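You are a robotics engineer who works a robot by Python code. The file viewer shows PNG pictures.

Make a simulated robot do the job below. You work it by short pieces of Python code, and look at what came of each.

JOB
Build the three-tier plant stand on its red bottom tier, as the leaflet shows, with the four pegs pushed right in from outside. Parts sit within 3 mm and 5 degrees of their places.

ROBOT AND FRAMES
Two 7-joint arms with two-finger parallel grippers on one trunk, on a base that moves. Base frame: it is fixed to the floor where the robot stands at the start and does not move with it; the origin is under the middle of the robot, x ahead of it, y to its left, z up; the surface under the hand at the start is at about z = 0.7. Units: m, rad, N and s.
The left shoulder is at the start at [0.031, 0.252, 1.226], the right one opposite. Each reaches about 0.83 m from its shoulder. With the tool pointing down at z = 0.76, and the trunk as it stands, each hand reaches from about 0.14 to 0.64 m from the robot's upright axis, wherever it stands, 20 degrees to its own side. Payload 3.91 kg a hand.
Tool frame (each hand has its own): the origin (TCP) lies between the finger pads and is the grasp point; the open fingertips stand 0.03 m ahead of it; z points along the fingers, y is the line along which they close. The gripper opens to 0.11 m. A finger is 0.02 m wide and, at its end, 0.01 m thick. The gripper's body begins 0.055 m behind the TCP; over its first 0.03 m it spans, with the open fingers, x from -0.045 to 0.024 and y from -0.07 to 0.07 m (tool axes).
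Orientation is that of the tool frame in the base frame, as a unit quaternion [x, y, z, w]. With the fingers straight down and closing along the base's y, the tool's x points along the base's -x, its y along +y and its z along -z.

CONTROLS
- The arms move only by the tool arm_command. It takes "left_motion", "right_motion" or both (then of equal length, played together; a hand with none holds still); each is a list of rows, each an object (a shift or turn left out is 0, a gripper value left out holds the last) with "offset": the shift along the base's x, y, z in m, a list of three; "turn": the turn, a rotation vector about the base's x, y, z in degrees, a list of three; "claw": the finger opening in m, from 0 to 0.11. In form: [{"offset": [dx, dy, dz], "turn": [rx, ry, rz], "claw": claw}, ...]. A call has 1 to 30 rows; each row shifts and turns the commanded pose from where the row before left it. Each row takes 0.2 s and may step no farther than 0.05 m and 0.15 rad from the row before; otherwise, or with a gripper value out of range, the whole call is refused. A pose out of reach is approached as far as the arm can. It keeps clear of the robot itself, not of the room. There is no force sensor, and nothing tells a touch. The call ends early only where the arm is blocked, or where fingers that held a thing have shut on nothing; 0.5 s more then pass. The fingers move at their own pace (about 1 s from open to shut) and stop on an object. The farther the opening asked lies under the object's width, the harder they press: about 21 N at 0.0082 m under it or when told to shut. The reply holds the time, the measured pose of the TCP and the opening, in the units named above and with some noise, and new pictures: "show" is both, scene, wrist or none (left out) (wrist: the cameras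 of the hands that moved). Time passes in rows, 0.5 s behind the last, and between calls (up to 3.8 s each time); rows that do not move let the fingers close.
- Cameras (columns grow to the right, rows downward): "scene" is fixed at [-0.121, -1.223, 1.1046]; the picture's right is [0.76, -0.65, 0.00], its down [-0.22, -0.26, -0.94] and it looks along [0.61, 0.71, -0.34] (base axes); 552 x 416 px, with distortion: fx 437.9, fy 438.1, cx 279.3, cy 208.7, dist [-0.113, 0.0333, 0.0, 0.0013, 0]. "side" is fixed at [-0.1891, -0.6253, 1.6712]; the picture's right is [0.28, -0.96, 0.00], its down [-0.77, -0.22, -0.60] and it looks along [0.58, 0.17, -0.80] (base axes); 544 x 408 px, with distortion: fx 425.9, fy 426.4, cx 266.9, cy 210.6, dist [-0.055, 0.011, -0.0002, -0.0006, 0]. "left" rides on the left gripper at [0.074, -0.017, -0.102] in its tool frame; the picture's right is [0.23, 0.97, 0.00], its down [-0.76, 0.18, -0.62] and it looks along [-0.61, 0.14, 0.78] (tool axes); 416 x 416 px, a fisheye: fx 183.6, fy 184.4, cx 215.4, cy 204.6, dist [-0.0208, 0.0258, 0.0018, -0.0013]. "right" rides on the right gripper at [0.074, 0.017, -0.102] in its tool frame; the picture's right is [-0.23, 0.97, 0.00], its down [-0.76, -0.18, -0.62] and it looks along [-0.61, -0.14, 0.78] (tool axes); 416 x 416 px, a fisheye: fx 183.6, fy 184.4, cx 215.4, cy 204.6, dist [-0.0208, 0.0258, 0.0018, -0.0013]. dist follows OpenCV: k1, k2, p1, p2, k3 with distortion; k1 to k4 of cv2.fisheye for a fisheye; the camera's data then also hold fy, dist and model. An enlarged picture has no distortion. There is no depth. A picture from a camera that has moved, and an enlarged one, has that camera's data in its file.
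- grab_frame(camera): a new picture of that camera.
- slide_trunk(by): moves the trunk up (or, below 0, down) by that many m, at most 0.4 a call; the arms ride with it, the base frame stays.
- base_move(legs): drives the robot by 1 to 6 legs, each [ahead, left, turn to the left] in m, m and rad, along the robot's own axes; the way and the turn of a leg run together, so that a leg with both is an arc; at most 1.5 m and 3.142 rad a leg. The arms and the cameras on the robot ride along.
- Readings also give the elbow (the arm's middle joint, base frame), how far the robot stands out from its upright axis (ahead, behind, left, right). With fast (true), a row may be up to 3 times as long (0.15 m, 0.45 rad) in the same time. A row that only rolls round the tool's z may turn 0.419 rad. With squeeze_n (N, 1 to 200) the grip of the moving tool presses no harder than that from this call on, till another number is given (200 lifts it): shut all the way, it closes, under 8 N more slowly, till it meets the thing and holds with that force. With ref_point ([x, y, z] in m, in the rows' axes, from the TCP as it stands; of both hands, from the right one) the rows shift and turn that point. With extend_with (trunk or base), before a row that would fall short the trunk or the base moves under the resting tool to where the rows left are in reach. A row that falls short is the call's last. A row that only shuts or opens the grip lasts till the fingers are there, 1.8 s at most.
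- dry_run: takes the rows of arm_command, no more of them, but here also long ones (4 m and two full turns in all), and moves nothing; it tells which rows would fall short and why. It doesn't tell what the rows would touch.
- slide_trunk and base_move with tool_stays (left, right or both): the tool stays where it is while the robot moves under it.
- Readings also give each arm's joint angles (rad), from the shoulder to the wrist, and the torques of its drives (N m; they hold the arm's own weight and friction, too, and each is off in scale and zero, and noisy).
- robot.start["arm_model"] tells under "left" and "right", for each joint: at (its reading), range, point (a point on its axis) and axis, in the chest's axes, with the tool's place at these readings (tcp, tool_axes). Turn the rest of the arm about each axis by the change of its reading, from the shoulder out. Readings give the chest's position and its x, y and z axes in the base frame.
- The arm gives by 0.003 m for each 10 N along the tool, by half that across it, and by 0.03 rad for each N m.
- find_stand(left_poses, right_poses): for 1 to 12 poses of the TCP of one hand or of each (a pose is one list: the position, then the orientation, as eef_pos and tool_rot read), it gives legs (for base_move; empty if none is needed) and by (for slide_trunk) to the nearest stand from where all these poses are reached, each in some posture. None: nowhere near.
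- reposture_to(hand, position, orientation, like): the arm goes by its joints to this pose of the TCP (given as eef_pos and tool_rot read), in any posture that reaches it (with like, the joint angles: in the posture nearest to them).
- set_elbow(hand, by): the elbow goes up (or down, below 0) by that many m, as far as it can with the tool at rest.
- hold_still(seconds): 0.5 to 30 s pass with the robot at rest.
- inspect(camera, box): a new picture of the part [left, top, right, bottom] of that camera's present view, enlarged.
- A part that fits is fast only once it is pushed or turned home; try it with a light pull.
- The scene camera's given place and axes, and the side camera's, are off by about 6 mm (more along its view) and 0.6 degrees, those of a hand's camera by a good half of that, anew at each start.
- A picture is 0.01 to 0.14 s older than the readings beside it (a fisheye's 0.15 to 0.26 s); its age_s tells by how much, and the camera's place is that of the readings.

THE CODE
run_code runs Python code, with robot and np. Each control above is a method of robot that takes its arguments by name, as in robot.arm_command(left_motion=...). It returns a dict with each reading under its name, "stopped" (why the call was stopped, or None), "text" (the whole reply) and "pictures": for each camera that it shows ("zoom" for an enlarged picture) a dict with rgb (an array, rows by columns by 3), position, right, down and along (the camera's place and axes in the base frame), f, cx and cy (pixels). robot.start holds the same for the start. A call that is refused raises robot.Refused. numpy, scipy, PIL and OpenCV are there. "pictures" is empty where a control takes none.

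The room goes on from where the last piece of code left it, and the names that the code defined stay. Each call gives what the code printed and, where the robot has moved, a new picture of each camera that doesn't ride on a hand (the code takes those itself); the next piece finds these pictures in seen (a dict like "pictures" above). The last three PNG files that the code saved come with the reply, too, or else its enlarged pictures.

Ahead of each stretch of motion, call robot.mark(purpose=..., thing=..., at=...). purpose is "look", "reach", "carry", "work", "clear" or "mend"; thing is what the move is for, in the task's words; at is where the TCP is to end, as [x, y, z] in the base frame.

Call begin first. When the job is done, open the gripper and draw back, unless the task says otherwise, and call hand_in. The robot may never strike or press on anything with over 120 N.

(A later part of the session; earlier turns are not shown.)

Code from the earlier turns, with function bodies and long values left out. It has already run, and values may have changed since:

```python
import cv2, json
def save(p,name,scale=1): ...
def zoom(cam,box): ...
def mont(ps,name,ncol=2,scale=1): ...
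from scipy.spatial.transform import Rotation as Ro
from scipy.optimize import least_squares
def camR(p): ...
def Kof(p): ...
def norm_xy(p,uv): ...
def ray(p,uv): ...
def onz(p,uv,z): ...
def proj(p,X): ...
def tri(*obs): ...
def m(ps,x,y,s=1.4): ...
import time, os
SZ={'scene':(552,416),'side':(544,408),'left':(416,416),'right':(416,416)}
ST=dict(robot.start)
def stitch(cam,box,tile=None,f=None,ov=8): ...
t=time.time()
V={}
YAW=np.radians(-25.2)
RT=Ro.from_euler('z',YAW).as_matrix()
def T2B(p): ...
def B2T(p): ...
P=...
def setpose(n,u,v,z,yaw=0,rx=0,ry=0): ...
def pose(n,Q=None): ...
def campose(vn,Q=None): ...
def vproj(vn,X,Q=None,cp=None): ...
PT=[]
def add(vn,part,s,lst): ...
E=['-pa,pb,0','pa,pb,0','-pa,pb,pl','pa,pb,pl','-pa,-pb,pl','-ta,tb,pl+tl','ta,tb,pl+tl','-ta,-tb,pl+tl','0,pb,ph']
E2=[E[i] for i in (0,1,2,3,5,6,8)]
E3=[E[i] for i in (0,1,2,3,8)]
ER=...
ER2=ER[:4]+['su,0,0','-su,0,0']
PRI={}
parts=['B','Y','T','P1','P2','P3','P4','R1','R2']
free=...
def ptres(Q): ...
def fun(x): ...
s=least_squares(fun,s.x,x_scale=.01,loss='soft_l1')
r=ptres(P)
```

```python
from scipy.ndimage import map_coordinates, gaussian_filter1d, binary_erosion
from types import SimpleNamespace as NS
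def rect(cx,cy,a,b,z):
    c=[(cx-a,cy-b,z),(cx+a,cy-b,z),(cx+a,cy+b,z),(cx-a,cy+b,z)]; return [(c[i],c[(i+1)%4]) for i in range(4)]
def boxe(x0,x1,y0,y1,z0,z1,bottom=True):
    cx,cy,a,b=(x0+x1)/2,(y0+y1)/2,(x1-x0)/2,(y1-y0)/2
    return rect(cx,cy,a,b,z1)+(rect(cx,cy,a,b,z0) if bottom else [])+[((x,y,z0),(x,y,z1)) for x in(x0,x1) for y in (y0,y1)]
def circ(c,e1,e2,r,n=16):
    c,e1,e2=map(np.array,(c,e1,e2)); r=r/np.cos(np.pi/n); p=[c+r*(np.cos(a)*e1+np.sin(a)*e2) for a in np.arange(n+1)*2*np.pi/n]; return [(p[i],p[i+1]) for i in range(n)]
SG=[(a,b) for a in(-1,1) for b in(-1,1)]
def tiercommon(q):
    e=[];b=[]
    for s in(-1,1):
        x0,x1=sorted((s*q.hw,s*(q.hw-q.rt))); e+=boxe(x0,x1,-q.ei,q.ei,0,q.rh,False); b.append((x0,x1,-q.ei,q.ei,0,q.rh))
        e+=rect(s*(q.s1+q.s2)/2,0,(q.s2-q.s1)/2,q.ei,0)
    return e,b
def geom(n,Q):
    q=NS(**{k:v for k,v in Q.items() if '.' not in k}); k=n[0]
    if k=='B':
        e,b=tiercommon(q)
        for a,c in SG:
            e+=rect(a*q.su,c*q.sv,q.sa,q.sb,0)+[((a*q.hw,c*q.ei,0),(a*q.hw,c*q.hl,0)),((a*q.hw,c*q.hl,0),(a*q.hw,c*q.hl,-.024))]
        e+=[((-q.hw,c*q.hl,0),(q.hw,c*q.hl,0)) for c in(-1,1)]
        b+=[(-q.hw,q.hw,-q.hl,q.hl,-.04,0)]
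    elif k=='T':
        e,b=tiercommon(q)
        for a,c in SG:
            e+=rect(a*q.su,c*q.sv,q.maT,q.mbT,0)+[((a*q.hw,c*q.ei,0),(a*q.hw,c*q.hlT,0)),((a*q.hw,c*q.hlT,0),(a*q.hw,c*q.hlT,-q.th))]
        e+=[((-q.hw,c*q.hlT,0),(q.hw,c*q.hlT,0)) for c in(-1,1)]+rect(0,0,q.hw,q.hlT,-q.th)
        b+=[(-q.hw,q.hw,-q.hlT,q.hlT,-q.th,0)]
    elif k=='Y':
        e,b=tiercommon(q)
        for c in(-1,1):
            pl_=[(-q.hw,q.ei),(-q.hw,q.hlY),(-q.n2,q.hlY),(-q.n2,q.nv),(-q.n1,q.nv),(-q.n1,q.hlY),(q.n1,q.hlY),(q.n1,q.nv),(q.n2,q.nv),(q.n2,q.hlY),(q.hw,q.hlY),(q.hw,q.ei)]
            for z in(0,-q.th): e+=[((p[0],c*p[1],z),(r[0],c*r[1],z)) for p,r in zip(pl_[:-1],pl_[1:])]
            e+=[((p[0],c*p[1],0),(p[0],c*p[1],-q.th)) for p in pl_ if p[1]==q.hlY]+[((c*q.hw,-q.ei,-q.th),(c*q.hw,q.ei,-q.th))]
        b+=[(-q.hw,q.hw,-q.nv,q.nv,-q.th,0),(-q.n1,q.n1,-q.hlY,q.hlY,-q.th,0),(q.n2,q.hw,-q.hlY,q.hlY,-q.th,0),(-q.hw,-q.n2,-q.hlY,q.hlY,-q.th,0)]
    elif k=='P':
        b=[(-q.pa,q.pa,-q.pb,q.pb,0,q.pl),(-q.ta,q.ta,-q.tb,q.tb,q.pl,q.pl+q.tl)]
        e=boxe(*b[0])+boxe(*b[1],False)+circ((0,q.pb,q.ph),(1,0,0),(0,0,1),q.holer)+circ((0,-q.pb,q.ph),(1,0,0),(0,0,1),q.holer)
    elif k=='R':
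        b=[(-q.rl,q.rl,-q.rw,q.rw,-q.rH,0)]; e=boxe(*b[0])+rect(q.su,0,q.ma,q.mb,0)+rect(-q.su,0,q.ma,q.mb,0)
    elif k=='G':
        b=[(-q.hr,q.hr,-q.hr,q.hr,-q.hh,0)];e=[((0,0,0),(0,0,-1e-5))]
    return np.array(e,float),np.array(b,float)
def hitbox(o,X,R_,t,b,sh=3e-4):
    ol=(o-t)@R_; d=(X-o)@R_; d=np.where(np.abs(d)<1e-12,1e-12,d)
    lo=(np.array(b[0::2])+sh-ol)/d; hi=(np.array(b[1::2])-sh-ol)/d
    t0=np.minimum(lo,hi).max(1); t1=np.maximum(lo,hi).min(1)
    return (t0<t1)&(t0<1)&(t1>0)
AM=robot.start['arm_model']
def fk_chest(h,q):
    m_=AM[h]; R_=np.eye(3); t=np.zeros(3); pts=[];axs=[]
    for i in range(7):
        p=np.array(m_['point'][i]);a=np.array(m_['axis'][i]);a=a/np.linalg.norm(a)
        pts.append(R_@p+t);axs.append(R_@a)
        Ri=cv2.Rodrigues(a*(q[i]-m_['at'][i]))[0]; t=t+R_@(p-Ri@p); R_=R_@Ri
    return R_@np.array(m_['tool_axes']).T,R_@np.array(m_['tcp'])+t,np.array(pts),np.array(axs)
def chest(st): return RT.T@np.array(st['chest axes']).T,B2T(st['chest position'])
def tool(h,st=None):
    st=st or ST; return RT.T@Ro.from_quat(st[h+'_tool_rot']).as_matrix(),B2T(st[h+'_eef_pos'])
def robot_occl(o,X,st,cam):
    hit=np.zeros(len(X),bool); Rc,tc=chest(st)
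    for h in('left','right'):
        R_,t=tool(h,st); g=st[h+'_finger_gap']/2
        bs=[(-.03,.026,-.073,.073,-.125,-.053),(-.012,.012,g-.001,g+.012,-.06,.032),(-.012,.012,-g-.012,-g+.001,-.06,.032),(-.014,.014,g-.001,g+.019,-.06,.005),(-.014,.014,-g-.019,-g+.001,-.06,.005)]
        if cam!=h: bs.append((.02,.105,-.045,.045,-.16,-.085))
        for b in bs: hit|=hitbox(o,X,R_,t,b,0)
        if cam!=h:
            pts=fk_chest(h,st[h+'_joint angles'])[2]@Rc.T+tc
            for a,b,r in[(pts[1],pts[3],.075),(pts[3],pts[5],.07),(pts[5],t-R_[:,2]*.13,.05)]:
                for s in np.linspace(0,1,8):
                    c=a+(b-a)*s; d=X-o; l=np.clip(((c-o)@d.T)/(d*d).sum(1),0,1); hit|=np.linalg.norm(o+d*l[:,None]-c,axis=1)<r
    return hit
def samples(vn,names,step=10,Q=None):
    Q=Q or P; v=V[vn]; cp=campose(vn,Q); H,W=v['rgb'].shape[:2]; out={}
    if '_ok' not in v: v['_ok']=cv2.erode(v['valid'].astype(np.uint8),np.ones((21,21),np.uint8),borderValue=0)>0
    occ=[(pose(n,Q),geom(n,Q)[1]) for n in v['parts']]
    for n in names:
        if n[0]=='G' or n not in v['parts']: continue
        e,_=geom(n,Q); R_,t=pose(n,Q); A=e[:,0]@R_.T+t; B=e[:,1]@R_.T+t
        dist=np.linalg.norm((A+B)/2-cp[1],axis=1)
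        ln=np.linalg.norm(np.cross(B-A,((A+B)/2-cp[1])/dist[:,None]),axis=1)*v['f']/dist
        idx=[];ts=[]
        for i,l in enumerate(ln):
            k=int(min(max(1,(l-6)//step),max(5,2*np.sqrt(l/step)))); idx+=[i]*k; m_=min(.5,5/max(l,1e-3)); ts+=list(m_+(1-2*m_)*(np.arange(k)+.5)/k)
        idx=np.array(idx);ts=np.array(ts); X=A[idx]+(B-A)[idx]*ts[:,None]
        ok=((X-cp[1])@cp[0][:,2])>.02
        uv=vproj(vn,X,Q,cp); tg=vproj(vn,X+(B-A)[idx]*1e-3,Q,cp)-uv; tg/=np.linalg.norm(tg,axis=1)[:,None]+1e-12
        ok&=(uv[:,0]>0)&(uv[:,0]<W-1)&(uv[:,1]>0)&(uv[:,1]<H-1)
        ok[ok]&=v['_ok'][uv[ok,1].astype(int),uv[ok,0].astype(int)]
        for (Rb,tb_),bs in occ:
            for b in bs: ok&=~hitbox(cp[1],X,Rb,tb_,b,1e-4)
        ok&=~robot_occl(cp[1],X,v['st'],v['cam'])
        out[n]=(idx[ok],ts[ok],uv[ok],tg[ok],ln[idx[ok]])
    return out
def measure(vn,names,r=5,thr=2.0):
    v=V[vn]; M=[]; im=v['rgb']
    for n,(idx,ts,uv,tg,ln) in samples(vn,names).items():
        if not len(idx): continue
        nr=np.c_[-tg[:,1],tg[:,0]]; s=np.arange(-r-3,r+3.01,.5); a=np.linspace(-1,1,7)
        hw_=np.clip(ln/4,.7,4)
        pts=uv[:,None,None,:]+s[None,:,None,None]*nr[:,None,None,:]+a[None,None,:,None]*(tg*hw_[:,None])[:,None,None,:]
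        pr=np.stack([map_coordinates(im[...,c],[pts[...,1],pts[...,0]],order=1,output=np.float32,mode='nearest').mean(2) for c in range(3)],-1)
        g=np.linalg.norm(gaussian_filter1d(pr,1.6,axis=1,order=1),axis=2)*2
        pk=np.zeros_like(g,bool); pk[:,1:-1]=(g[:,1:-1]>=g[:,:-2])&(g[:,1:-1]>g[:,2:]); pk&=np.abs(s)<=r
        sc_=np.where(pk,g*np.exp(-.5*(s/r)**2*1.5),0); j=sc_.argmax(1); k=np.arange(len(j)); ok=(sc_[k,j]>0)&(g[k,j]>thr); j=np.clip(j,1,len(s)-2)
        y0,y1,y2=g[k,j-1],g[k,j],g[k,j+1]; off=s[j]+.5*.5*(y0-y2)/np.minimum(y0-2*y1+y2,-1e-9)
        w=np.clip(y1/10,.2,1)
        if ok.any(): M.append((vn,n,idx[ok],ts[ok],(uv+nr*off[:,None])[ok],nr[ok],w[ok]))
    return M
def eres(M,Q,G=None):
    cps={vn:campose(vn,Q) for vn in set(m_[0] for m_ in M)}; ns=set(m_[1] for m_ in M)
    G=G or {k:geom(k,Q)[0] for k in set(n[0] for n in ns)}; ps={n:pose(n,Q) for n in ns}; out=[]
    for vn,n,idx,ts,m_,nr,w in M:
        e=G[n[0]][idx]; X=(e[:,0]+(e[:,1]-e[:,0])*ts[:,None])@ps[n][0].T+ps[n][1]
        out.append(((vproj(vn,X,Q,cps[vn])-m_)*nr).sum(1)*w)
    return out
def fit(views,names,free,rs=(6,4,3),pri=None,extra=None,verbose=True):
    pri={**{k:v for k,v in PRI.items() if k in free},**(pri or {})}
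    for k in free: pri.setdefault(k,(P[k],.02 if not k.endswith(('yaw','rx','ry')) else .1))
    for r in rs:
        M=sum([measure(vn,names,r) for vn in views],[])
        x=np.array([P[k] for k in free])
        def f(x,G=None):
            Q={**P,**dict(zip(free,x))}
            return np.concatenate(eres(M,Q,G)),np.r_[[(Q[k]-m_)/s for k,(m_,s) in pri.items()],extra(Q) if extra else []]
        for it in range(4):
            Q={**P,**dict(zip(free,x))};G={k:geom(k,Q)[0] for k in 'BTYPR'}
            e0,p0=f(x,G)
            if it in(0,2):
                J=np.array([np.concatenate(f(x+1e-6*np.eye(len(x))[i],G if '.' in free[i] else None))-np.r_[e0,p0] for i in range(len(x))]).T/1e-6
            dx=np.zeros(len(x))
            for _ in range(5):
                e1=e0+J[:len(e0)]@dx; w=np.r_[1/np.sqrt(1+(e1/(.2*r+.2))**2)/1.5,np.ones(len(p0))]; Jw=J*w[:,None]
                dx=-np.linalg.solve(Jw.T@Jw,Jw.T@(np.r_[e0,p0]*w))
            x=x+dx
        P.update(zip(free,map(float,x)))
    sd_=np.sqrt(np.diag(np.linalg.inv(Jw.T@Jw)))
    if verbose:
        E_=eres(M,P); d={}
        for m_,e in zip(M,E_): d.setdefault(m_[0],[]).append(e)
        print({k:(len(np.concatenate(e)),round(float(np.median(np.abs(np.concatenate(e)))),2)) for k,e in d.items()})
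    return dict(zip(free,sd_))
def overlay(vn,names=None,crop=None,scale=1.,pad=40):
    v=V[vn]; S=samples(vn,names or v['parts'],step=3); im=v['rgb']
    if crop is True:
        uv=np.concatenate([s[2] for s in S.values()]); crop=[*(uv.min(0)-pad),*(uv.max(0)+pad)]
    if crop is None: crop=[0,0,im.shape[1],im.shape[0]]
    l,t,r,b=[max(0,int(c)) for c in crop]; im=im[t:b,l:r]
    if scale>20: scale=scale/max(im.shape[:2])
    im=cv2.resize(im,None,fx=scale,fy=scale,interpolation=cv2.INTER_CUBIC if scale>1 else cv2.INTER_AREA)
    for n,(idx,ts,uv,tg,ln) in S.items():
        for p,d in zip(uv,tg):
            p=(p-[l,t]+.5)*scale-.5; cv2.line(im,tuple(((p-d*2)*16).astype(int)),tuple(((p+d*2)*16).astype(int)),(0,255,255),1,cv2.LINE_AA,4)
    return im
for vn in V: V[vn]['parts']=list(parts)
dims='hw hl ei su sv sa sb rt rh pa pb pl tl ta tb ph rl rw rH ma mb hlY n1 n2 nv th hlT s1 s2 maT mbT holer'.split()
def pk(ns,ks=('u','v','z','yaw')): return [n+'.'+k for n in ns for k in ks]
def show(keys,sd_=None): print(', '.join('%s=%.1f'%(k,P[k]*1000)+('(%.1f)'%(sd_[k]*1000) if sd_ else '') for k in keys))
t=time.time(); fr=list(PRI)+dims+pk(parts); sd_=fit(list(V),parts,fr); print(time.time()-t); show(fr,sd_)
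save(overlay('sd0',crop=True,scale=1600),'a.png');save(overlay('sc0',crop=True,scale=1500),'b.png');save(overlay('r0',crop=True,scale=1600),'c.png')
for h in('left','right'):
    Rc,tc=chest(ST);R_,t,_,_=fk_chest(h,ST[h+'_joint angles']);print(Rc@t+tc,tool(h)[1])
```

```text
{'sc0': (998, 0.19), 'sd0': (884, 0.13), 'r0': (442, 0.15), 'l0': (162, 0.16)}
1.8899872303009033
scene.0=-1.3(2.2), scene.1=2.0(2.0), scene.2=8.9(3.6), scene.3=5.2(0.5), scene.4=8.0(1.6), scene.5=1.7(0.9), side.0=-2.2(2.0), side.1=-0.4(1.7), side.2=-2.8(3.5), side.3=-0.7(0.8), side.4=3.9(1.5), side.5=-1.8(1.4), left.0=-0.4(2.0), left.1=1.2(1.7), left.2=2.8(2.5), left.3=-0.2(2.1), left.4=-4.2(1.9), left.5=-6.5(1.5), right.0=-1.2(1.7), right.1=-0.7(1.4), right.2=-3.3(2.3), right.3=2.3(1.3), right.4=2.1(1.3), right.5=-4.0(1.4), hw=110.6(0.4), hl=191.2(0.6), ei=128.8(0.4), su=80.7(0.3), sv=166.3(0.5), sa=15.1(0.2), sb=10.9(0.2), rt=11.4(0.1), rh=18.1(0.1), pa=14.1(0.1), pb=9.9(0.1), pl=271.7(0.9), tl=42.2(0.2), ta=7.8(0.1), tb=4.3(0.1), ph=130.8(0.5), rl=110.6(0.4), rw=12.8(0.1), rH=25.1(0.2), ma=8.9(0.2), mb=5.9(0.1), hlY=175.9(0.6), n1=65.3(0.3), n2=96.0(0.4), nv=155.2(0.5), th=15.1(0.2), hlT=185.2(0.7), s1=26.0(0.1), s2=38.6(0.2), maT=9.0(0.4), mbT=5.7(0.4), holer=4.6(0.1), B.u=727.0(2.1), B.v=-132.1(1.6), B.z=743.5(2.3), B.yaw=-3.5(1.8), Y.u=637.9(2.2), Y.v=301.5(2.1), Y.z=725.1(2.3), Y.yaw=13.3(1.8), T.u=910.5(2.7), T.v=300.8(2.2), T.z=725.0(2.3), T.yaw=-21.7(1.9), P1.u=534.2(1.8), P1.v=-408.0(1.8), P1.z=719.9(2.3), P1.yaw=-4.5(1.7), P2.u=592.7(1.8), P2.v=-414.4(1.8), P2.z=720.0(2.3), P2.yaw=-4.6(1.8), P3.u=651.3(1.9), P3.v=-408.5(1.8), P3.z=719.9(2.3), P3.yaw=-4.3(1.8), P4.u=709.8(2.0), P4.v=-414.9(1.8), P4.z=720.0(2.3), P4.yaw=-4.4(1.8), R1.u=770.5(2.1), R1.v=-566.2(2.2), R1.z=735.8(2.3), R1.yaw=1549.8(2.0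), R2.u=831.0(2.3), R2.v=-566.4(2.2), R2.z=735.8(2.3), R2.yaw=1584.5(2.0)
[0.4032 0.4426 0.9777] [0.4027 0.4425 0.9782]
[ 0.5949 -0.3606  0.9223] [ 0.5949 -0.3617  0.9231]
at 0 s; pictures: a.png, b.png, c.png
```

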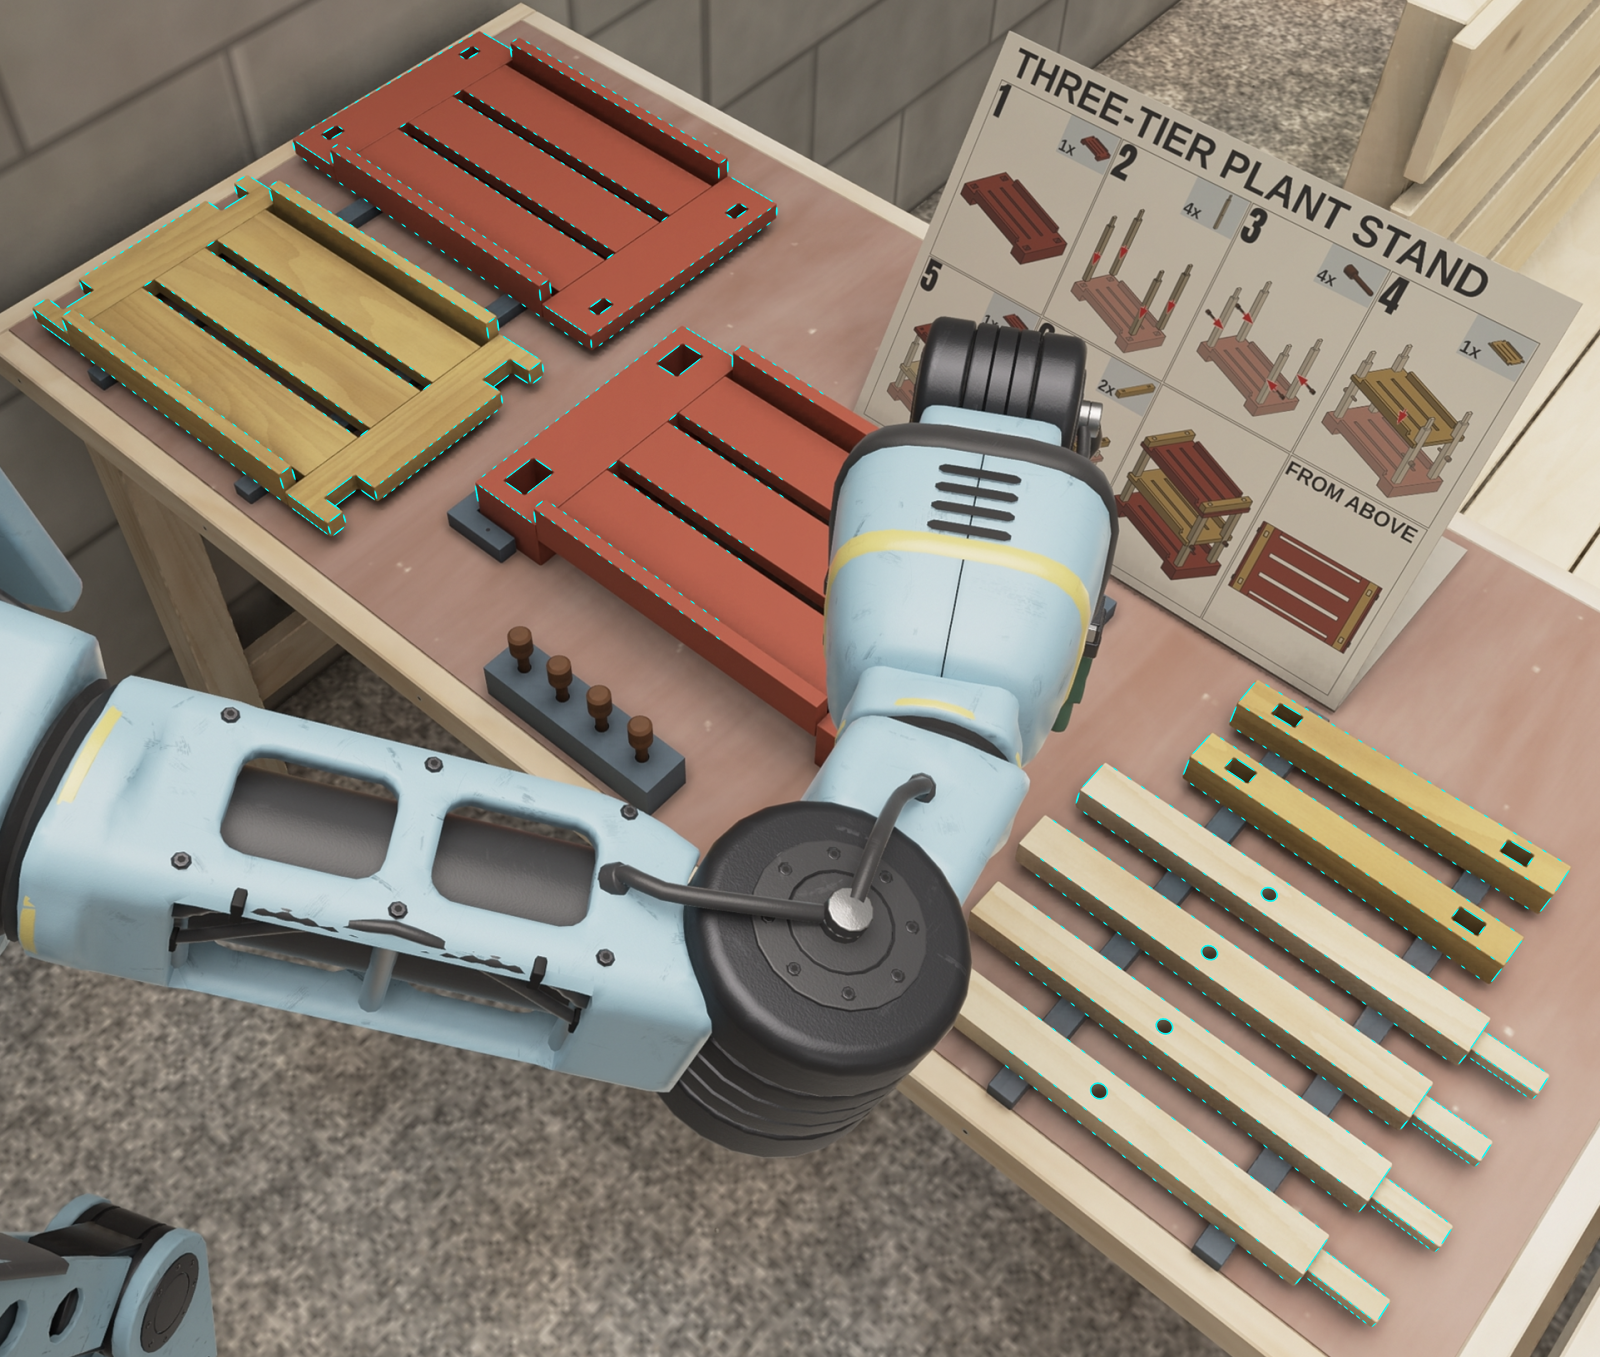

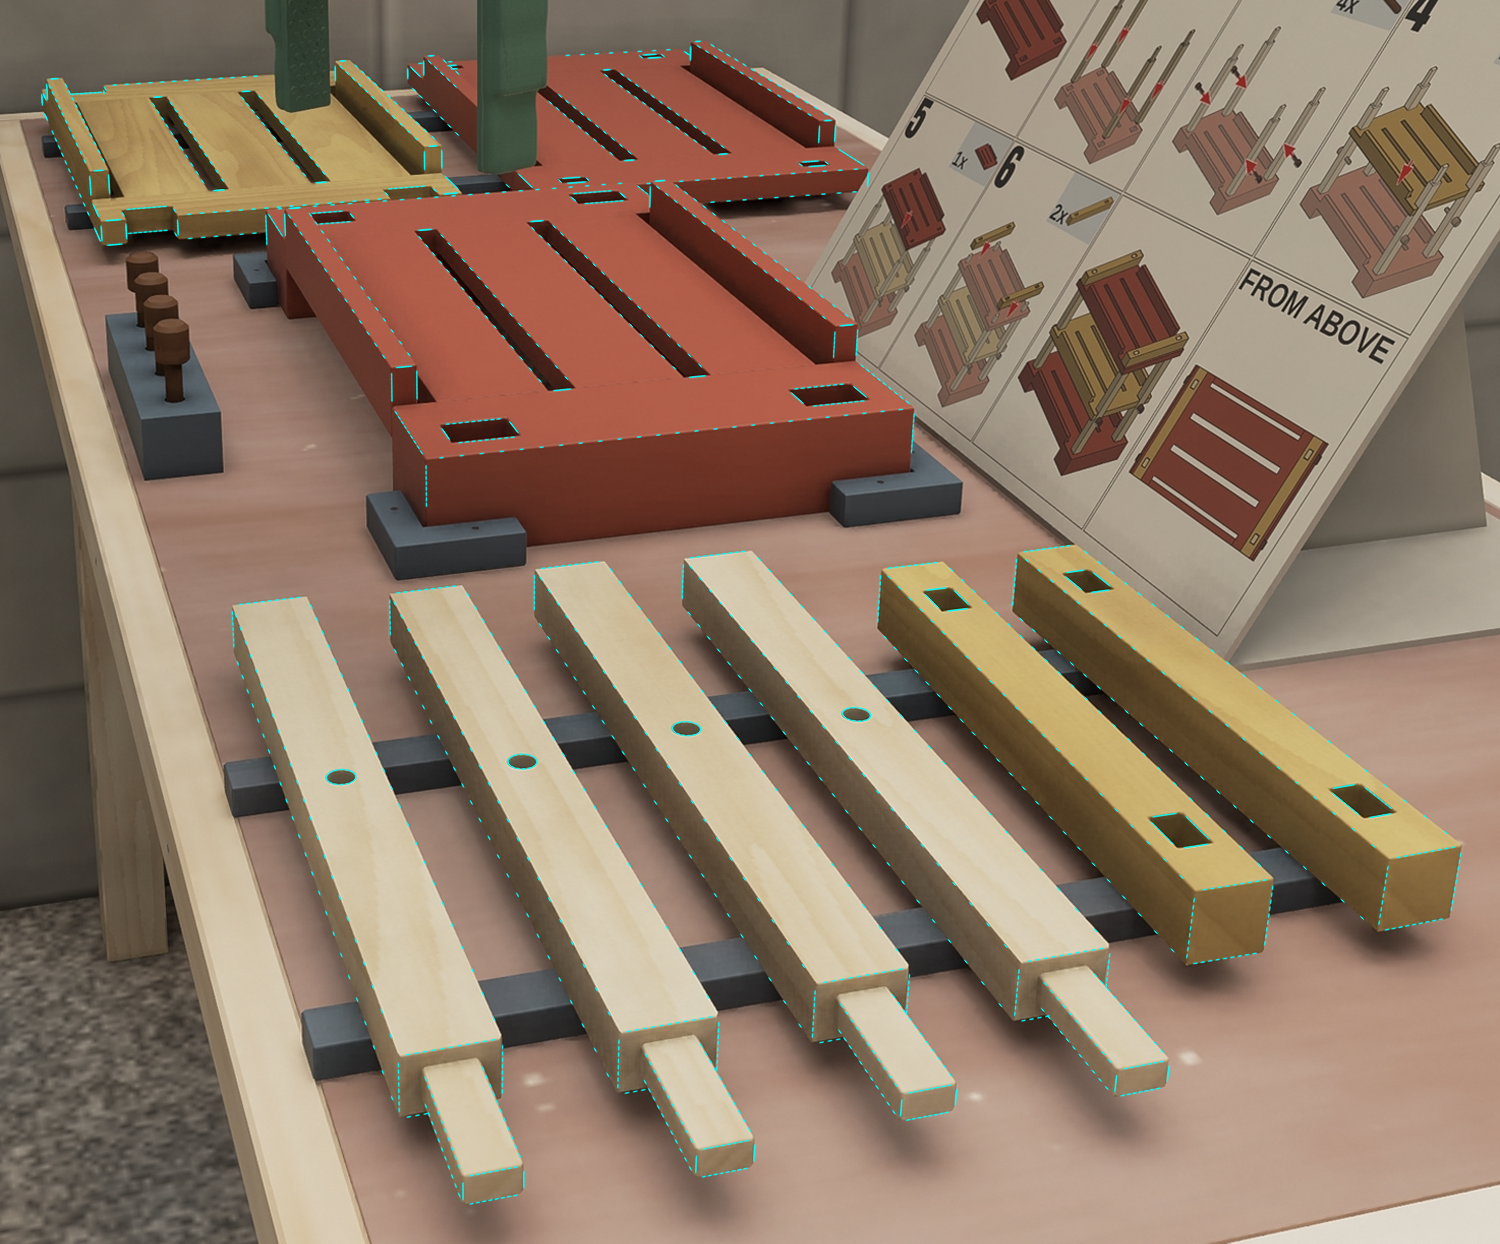

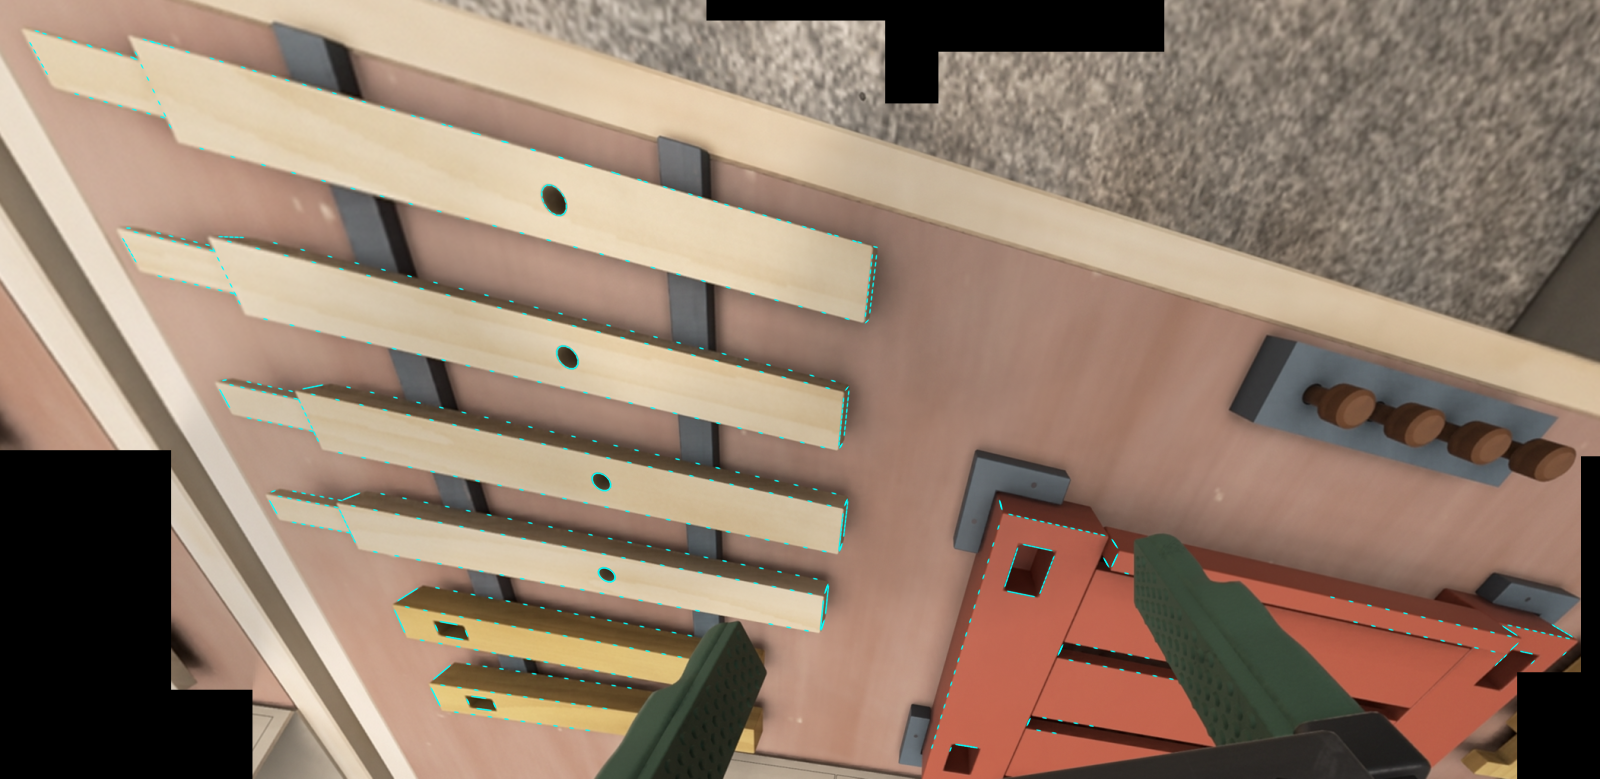

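```python
SC={'sv':(.165,2e-4),'pl':(.27,3e-4),'ph':(.13,2e-4),'hw':(.11,2e-4),'hl':(.19,3e-4)}
sd_=fit(list(V),parts,fr,pri=SC); show(fr,sd_)
def vray(vn,uv):
    R_,t=campose(vn);v=V[vn]; d=R_@np.array([(uv[0]-v['cx'])/v['f'],(uv[1]-v['cy'])/v['f'],1]); return t,d/np.linalg.norm(d)
def vplane(vn,uv,ax,val):
    o,d=vray(vn,uv); return o+d*(val-o[ax])/d[ax]
def vtri(*obs):
    A=np.zeros((3,3));b=np.zeros(3);rs=[vray(p,uv) for p,uv in obs]
    for o,d in rs:
        M=np.eye(3)-np.outer(d,d);A+=M;b+=M@o
    X=np.linalg.solve(A,b)
    return X,[round(float(np.linalg.norm(np.cross(X-o,d)))*1000,1) for o,d in rs]
A=lambda *a:np.array(a,float)
print('leaf top left',vtri(('sd0',A(1013,51)/.8),('sc0',(1116,92))),'bottom right',vtri(('sd0',A(1322,704)/.8),('sc0',(1266,921))))
print('leaf bl',vplane('sd0',A(864,418)/.8,2,.7))
print('holder',vtri(('sd0',A(668,780)/.8),('sc0',(195,680))),vtri(('sd0',A(701,752)/.8),('sc0',(274,673))),vtri(('sd0',A(701,773)/.8),('sc0',(276,734))))
print('table corner',vtri(('sd0',A(15,342)/.8),('sc0',(46,384)),('l0',A(899,552)/.8)))
def snap(name,cam,box,parts_=None):
    z=zoom(cam,box); z.update(valid=np.ones(z['rgb'].shape[:2],bool),cam=cam,st={k:v for k,v in ST.items() if k!='pictures'},parts=list(parts_ or parts)); V[name]=z; return z
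a=snap('t1','right',[222,145,262,185]); b=snap('t2','scene',[200,180,230,215]); c=snap('t3','side',[205,198,255,238]); d=snap('t4','right',[100,68,126,94])
mont([a,b,c,d],'a.png',scale=1.5)
mont([zoom('side',[398,107,418,124]),zoom('side',[408,135,444,172]),zoom('right',[305,110,375,160]),zoom('scene',[262,340,292,378])],'b.png',scale=1.5)
```

```text
{'sc0': (997, 0.19), 'sd0': (884, 0.13), 'r0': (442, 0.15), 'l0': (169, 0.15)}
scene.0=-2.4(2.1), scene.1=0.0(1.8), scene.2=14.4(2.1), scene.3=5.2(0.4), scene.4=7.5(1.6), scene.5=1.5(0.9), side.0=-2.5(1.9), side.1=-0.9(1.6), side.2=1.9(2.4), side.3=-0.6(0.8), side.4=3.4(1.4), side.5=-2.2(1.4), left.0=-2.6(1.6), left.1=0.3(1.6), left.2=1.9(2.5), left.3=1.1(2.0), left.4=-5.0(1.8), left.5=-6.7(1.5), right.0=0.0(1.5), right.1=-0.7(1.4), right.2=-3.8(2.3), right.3=2.2(1.3), right.4=2.5(1.2), right.5=-4.3(1.4), hw=110.0(0.1), hl=190.0(0.2), ei=128.0(0.2), su=80.2(0.1), sv=165.1(0.2), sa=15.0(0.2), sb=10.7(0.2), rt=11.3(0.1), rh=18.0(0.1), pa=14.0(0.0), pb=9.8(0.1), pl=270.0(0.2), tl=41.9(0.1), ta=7.7(0.0), tb=4.2(0.1), ph=130.0(0.1), rl=109.9(0.1), rw=12.7(0.1), rH=25.0(0.1), ma=8.8(0.2), mb=5.9(0.1), hlY=174.9(0.3), n1=65.0(0.2), n2=95.5(0.3), nv=154.4(0.3), th=15.0(0.2), hlT=184.1(0.3), s1=25.8(0.1), s2=38.3(0.1), maT=9.0(0.4), mbT=5.6(0.4), holer=4.6(0.0), B.u=725.0(1.7), B.v=-132.3(1.6), B.z=745.6(2.0), B.yaw=-3.0(1.8), Y.u=636.4(2.0), Y.v=298.8(1.6), Y.z=727.3(2.0), Y.yaw=13.8(1.8), T.u=907.3(2.0), T.v=298.2(1.8), T.z=727.2(2.1), T.yaw=-21.2(1.9), P1.u=533.5(1.7), P1.v=-406.7(1.6), P1.z=722.3(2.0), P1.yaw=-4.0(1.7), P2.u=591.7(1.7), P2.v=-413.0(1.6), P2.z=722.3(2.0), P2.yaw=-4.1(1.7), P3.u=649.9(1.7), P3.v=-407.2(1.6), P3.z=722.3(2.0), P3.yaw=-3.9(1.8), P4.u=708.1(1.7), P4.v=-413.4(1.6), P4.z=722.3(2.0), P4.yaw=-3.9(1.8), R1.u=768.4(1.8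), R1.v=-563.7(1.7), R1.z=738.0(2.0), R1.yaw=1550.2(1.9), R2.u=828.6(1.8), R2.v=-563.9(1.7), R2.z=738.0(2.0), R2.yaw=1585.0(2.0)
leaf top left (array([ 1.0293, -0.08  ,  0.9652]), [0.3, 0.3]) bottom right (array([ 0.8805, -0.4989,  0.7027]), [2.4, 2.4])
leaf bl [ 0.8861 -0.0769  0.7   ]
holder (array([ 0.5118, -0.2091,  0.7325]), [1.1, 1.1]) (array([ 0.5459, -0.2093,  0.7311]), [1.3, 1.3]) (array([ 0.5469, -0.2068,  0.7   ]), [0.3, 0.3])
table corner (array([0.4849, 0.5139, 0.6989]), [0.6, 2.6, 3.1])
at 0 s; pictures: a.png, b.png
```

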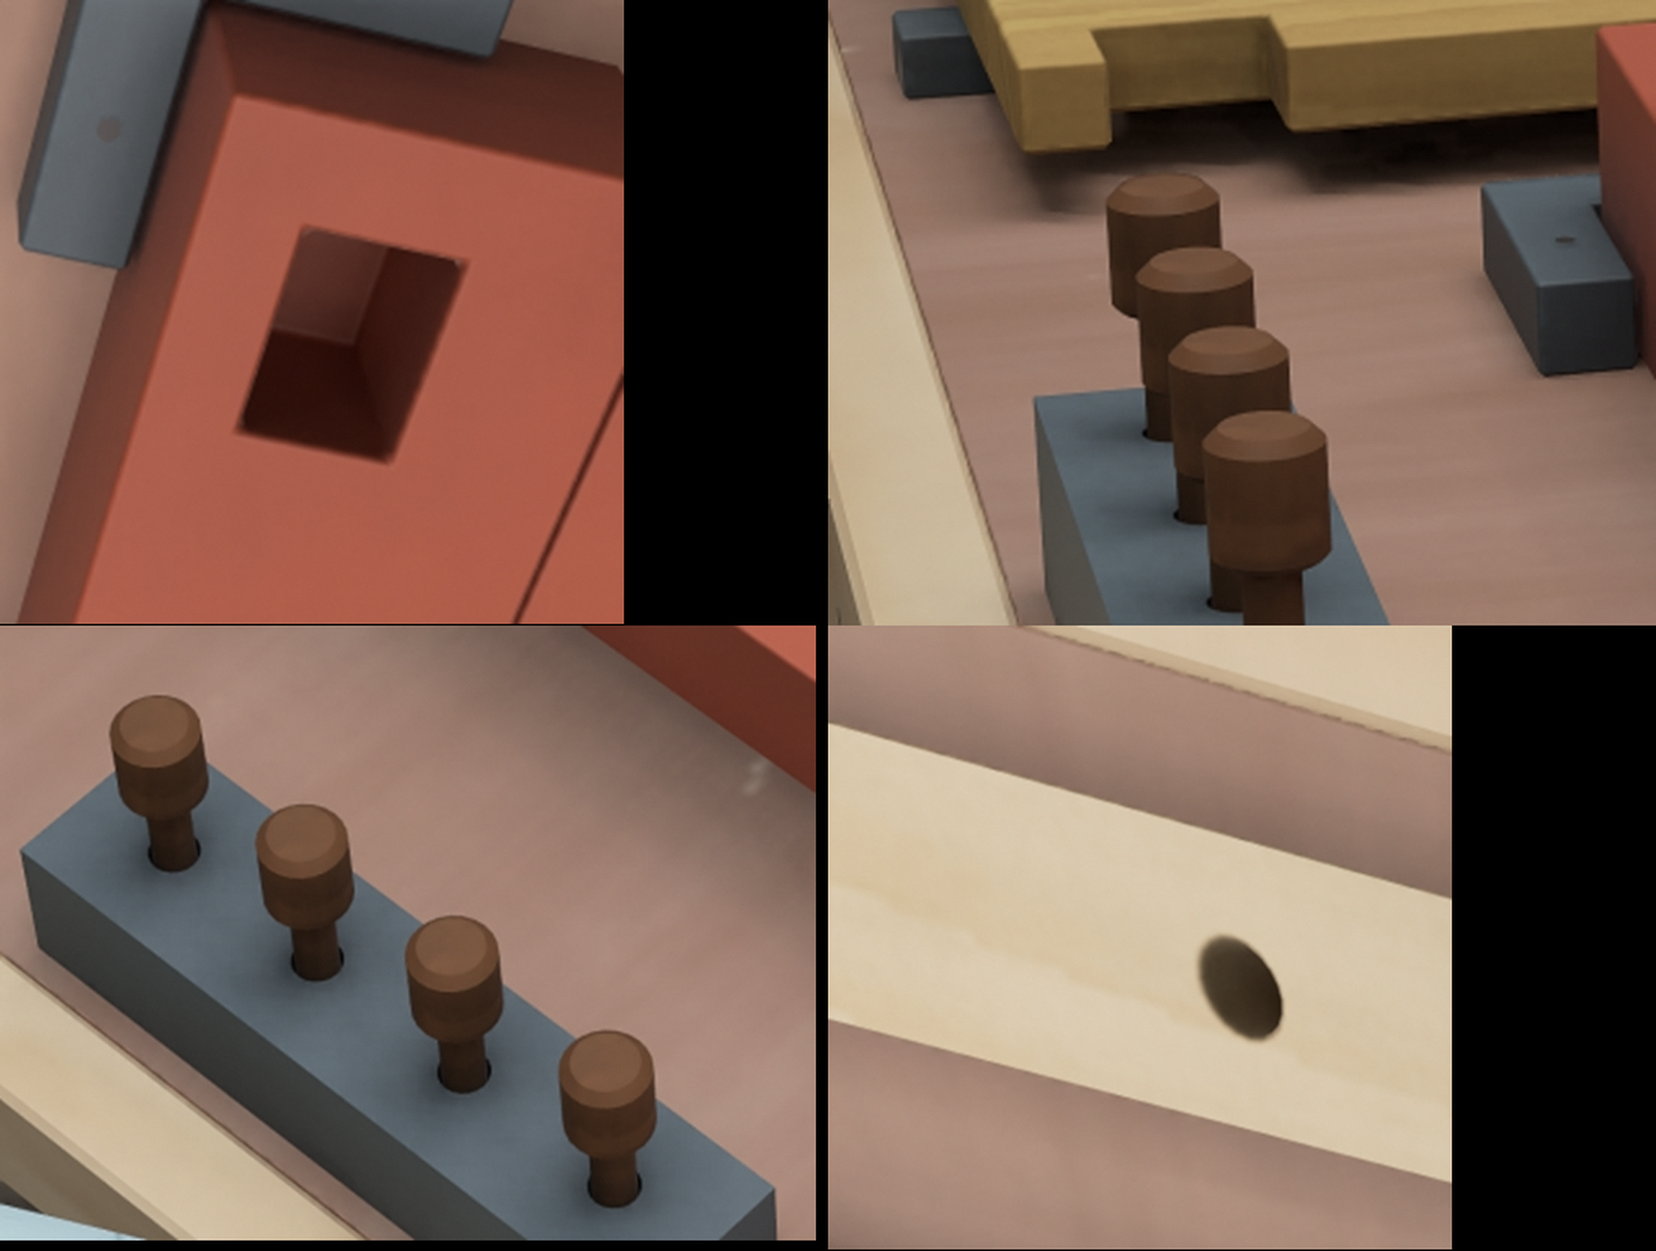

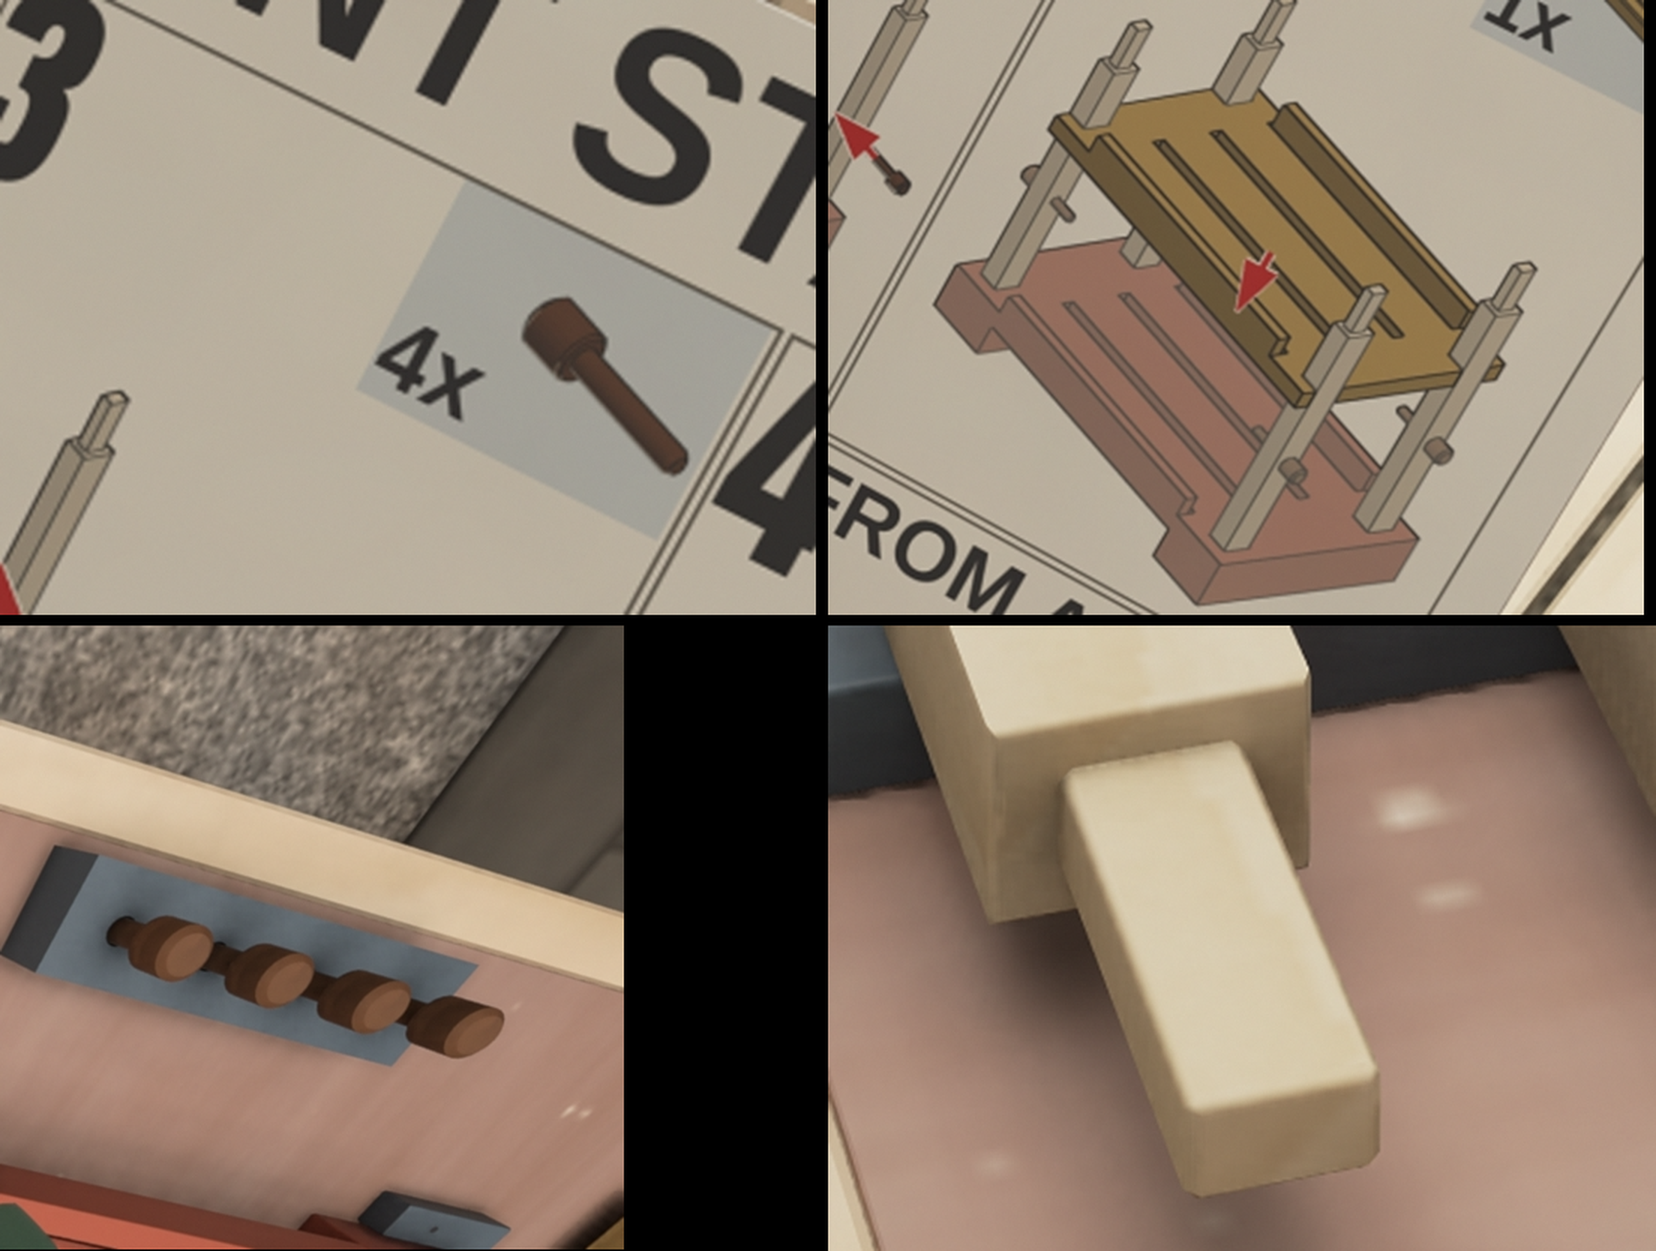

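```python
def TR(z,x):
    z=A(*z)/np.linalg.norm(z); x=A(*x); x=x-z*(x@z); x/=np.linalg.norm(x); return np.array([x,np.cross(z,x),z]).T
def ik(h,R_,t,q0,ch=None,it=60,hold=0.0):
    Rc,tc=ch or chest(ST); Rd=Rc.T@R_; td=Rc.T@(t-tc); q=np.array(q0,float); lo,hi=np.array(AM[h]['range']).T
    for i in range(it):
        Rn,tn,pts,ax=fk_chest(h,q); e=np.r_[td-tn,.2*cv2.Rodrigues(Rd@Rn.T)[0].ravel()]
        if np.linalg.norm(e)<1e-4: break
        J=np.r_[np.cross(ax,tn-pts).T,.2*ax.T]
        act=np.ones(7)
        for _ in range(2):
            Ja=J*act; dq=Ja.T@np.linalg.solve(Ja@Ja.T+1e-4*np.eye(6),e); bad=((q<=lo+1e-6)&(dq<0))|((q>=hi-1e-6)&(dq>0))
            if not bad.any(): break
            act[bad]=0
        dq*=min(1,.4/np.abs(dq).max()); q=np.clip(q+dq,lo,hi)
    return q,np.linalg.norm(e),pts@Rc.T+tc
def bestik(h,R_,t,ch=None,n=25):
    lo,hi=np.array(AM[h]['range']).T; best=None; rng=np.random.default_rng(0)
    for k in range(n):
        q,e,pts=ik(h,R_,t,np.clip(A(.8,.8,-.3,1.2,1,-1.2,0)+rng.normal(0,1,7)*A(.5,.5,.7,.2,.8,.4,1.2),lo,hi),ch,it=30)
        mg=np.minimum(q-lo,hi-q).min() if e<1e-3 else -e
        if q[5]<0.3 and (best is None or mg>best[0]): best=(mg,q,pts[3])
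    return best
Rpick=TR((0,1,-1),(0,1,1)); Rins=TR((0,1,-1),(0,-1,-1))
RdL=TR((0,0,-1),(0,1,0)); RdR=TR((0,0,-1),(0,-1,0)); RdN=TR((0,0,-1),(-1,0,0))
keyR=[('pk1',Rpick,(.533,-.57,.733)),('pk4',Rpick,(.708,-.57,.733)),('inFL',Rins,(.805,.022,.86)),('inNL',Rins,(.645,.022,.86)),('inNR',Rins,(.645,-.308,.86)),('peg',RdL,(.528,-.185,.78)),('pgF',TR((0,1,0),(0,0,1)),(.805,-.34,.83)),('pgN',TR((0,1,0),(0,0,1)),(.645,-.39,.83)),('rail2',RdL,(.829,-.564,.745)),('rlL',RdN,(.725,.033,1.06)),('rlR',RdN,(.725,-.297,1.06))]
keyL=[('peg',RdR,(.528,-.112,.78)),('pgF',TR((0,-1,0),(0,0,1)),(.805,.075,.83)),('pgN',TR((0,-1,0),(0,0,1)),(.645,.12,.83)),('Y',RdR,(.636,.299,.742)),('T',RdR,(.907,.298,.742)),('hi',RdR,(.725,-.132,1.07)),('lo',RdR,(.725,-.132,.865))]
def bp(R_,t): return list(map(float,np.r_[T2B(t),Ro.from_matrix(RT@R_).as_quat()]))
print(robot.find_stand(right_poses=[bp(r,t) for _,r,t in keyR])['text'])
print(robot.find_stand(left_poses=[bp(r,t) for _,r,t in keyL])['text'])
try: print(robot.find_stand(left_poses=[bp(r,t) for _,r,t in keyL],right_poses=[bp(r,t) for _,r,t in keyR])['text'])
except Exception as e: print(e)
Rc0=np.array(ST['chest axes']).T
for stand in [(.30,-.13,1.23),(.30,-.13,1.13),(.33,-.13,1.18)]:
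    ch=(Rc0,A(stand[0]+.0125,stand[1],stand[2])); print(stand)
    for h,ks in(('right',keyR),('left',keyL)):
        for n,r,t in ks:
            b=bestik(h,r,A(*t),ch,n=12); print('  ',h,n,round(b[0],3),b[1].round(2),b[2].round(2))
```

```text
legs: [[0.225, -0.3, 0.0]]
by: 0.0
legs: [[0.3, -0.15, 0.0], [0.0, 0.0, -0.524]]
by: -0.1
legs: None
by: None
(0.3, -0.13, 1.23)
   right pk1 0.843 [-0.13  1.06 -0.19  1.44  1.97 -1.16  1.08] [ 0.29 -0.67  1.06]
   right pk4 0.717 [ 0.83  0.91 -1.01  0.82  2.15 -1.28  1.02] [ 0.47 -0.63  1.04]
   right inFL 0.383 [ 1.24 -0.02 -1.29  0.99  1.48 -0.86 -0.85] [ 0.61 -0.35  1.04]
   right inNL 0.59 [ 1.13  0.19 -1.49  1.68  0.99 -0.8  -0.16] [ 0.59 -0.41  1.01]
   right inNR 0.5 [ 0.59  0.97 -0.8   2.01  1.53 -0.97 -0.99] [ 0.42 -0.65  1.04]
   right peg 0.156 [ 0.48  0.33 -1.12  2.08  0.35 -1.85  2.79] [ 0.41 -0.47  0.91]
   right pgF 0.407 [ 0.96  0.42 -0.78  0.53  2.44 -1.6   1.06] [ 0.55 -0.5   1.  ]
   right pgN 0.522 [ 0.29  0.69 -0.32  1.33  2.32 -1.49  1.2 ] [ 0.37 -0.59  0.96]
   right rail2 0.839 [ 1.17  0.71 -1.23  0.89  1.25 -1.17  1.73] [ 0.55 -0.58  1.06]
   right rlL 0.128 [ 1.82 -0.27 -1.46  1.13  1.5  -1.67  1.4 ] [ 0.64 -0.26  1.22]
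   right rlR 0.149 [ 1.58  0.67 -1.18  1.98  1.47 -1.86  1.25] [ 0.6  -0.57  1.17]
   left peg 0.14 [ 0.51  0.23 -1.16  2.    0.33 -1.87  2.82] [0.42 0.17 0.91]
   left pgF 0.423 [ 0.95  0.42 -0.78  0.55  2.44 -1.58  1.06] [0.55 0.24 1.  ]
   left pgN 0.541 [ 0.29  0.67 -0.33  1.35  2.3  -1.47  1.21] [0.37 0.32 0.96]
   left Y 0.768 [ 0.36  1.07 -0.61  1.75  0.95 -1.23  2.04] [0.37 0.4  1.05]
   left T -0.025 [ 1.21  0.49 -1.01  0.55  1.06 -1.19  1.56] [0.62 0.2  1.08]
   left hi 0.032 [ 2.2   0.19 -1.89  1.69  1.9  -1.3   2.97] [0.65 0.16 1.33]
   left lo 0.239 [ 1.12  0.15 -1.17  1.56  0.84 -1.77  2.76] [0.59 0.14 1.01]
(0.3, -0.13, 1.13)
   right pk1 0.689 [-0.46  1.07  0.31  1.74  1.92 -1.3   1.3 ] [ 0.25 -0.68  0.99]
   right pk4 0.694 [ 0.75  1.12 -0.81  1.23  2.09 -1.31  1.29] [ 0.43 -0.67  0.99]
   right inFL 0.443 [ 1.36  0.04 -1.23  1.21  1.43 -1.   -0.62] [ 0.63 -0.37  0.98]
   right inNL 0.593 [ 1.27  0.19 -1.4   1.85  1.06 -0.98 -0.02] [ 0.62 -0.42  0.95]
   right inNR 0.314 [ 1.01  1.17 -1.07  2.2   1.71 -0.91 -0.81] [ 0.45 -0.68  1.02]
   right peg 0.0 [ 1.    0.39 -1.41  2.3   0.84 -1.9  -3.  ] [ 0.55 -0.48  0.89]
   right pgF 0.54 [ 0.8   0.54 -0.46  1.1   2.26 -1.47  1.46] [ 0.5  -0.54  0.89]
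   right pgN 0.557 [ 0.18  0.71 -0.07  1.67  2.28 -1.45  1.52] [ 0.34 -0.6   0.87]
   right rail2 0.645 [ 1.27  0.88 -1.2   1.2   1.27 -1.36  1.86] [ 0.53 -0.62  1.01]
   right rlL 0.106 [ 2.06 -0.3  -1.44  1.04  1.72 -1.73  1.36] [ 0.63 -0.26  1.2 ]
   right rlR 0.187 [ 1.97  0.68 -1.35  1.9   1.77 -1.82  1.26] [ 0.6  -0.57  1.17]
   left peg 0.03 [ 1.01  0.27 -1.43  2.21  0.83 -1.92 -2.97] [0.56 0.18 0.88]
   left pgF 0.55 [ 0.79  0.54 -0.46  1.11  2.25 -1.46  1.47] [0.5  0.28 0.88]
   left pgN 0.578 [ 0.18  0.7  -0.08  1.69  2.26 -1.43  1.53] [0.34 0.33 0.87]
   left Y 0.531 [ 0.41  1.28 -0.56  1.98  1.13 -1.33  2.14] [0.37 0.44 1.02]
   left T 0.527 [ 1.42  0.54 -1.21  0.56  1.26 -1.34  1.57] [0.61 0.27 1.01]
   left hi 0.049 [ 2.22  0.22 -1.63  1.61  1.95 -1.58  2.95] [0.64 0.16 1.25]
   left lo 0.1 [ 1.34  0.17 -1.18  1.68  1.08 -1.88  2.9 ] [0.63 0.15 0.97]
(0.33, -0.13, 1.18)
   right pk1 0.683 [-0.47  1.06  0.18  1.66  1.93 -1.21  1.16] [ 0.28 -0.67  1.04]
   right pk4 0.737 [ 0.66  1.1  -0.84  1.19  2.13 -1.23  1.18] [ 0.45 -0.67  1.03]
   right inFL 0.476 [ 1.27  0.07 -1.3   1.28  1.37 -0.91 -0.59] [ 0.65 -0.38  1.  ]
   right inNL 0.604 [ 1.17  0.2  -1.47  1.86  0.92 -0.91  0.02] [ 0.63 -0.42  0.97]
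   right inNR 0.301 [ 0.48  1.03 -0.63  2.21  1.5  -1.04 -0.86] [ 0.43 -0.66  1.  ]
   right peg 0.015 [ 0.56  0.35 -1.22  2.26  0.44 -1.99  2.97] [ 0.46 -0.47  0.87]
   right pgF 0.53 [ 0.7   0.53 -0.46  1.07  2.26 -1.48  1.35] [ 0.51 -0.54  0.92]
   right pgN 0.525 [ 0.1   0.68 -0.08  1.61  2.25 -1.48  1.38] [ 0.35 -0.59  0.91]
   right rail2 0.754 [ 1.16  0.91 -1.22  1.24  1.25 -1.25  1.89] [ 0.55 -0.63  1.04]
   right rlL 0.145 [ 1.94 -0.26 -1.44  1.24  1.63 -1.7   1.5 ] [ 0.67 -0.27  1.21]
   right rlR 0.19 [ 1.8   0.72 -1.28  2.06  1.67 -1.82  1.35] [ 0.63 -0.58  1.17]
   left peg 0.038 [-0.13 -0.28 -0.69  2.17 -0.5  -1.97  1.96] [0.26 0.01 0.88]
   left pgF 0.54 [ 0.7   0.53 -0.46  1.08  2.25 -1.47  1.35] [0.51 0.28 0.92]
   left pgN 0.545 [ 0.1   0.66 -0.1   1.62  2.23 -1.46  1.39] [0.35 0.33 0.91]
   left Y 0.553 [ 0.28  1.26 -0.59  1.96  1.03 -1.2   2.16] [0.39 0.43 1.06]
   left T 0.66 [ 1.3   0.6  -1.21  0.7   1.26 -1.26  1.63] [0.62 0.29 1.04]
   left hi 0.063 [ 2.45  0.16 -1.99  1.77  2.14 -1.2   2.94] [0.64 0.15 1.36]
   left lo 0.104 [ 1.17  0.17 -1.17  1.74  0.93 -1.88  2.9 ] [0.63 0.15 0.98]
at 0 s; pictures: scene, side
```

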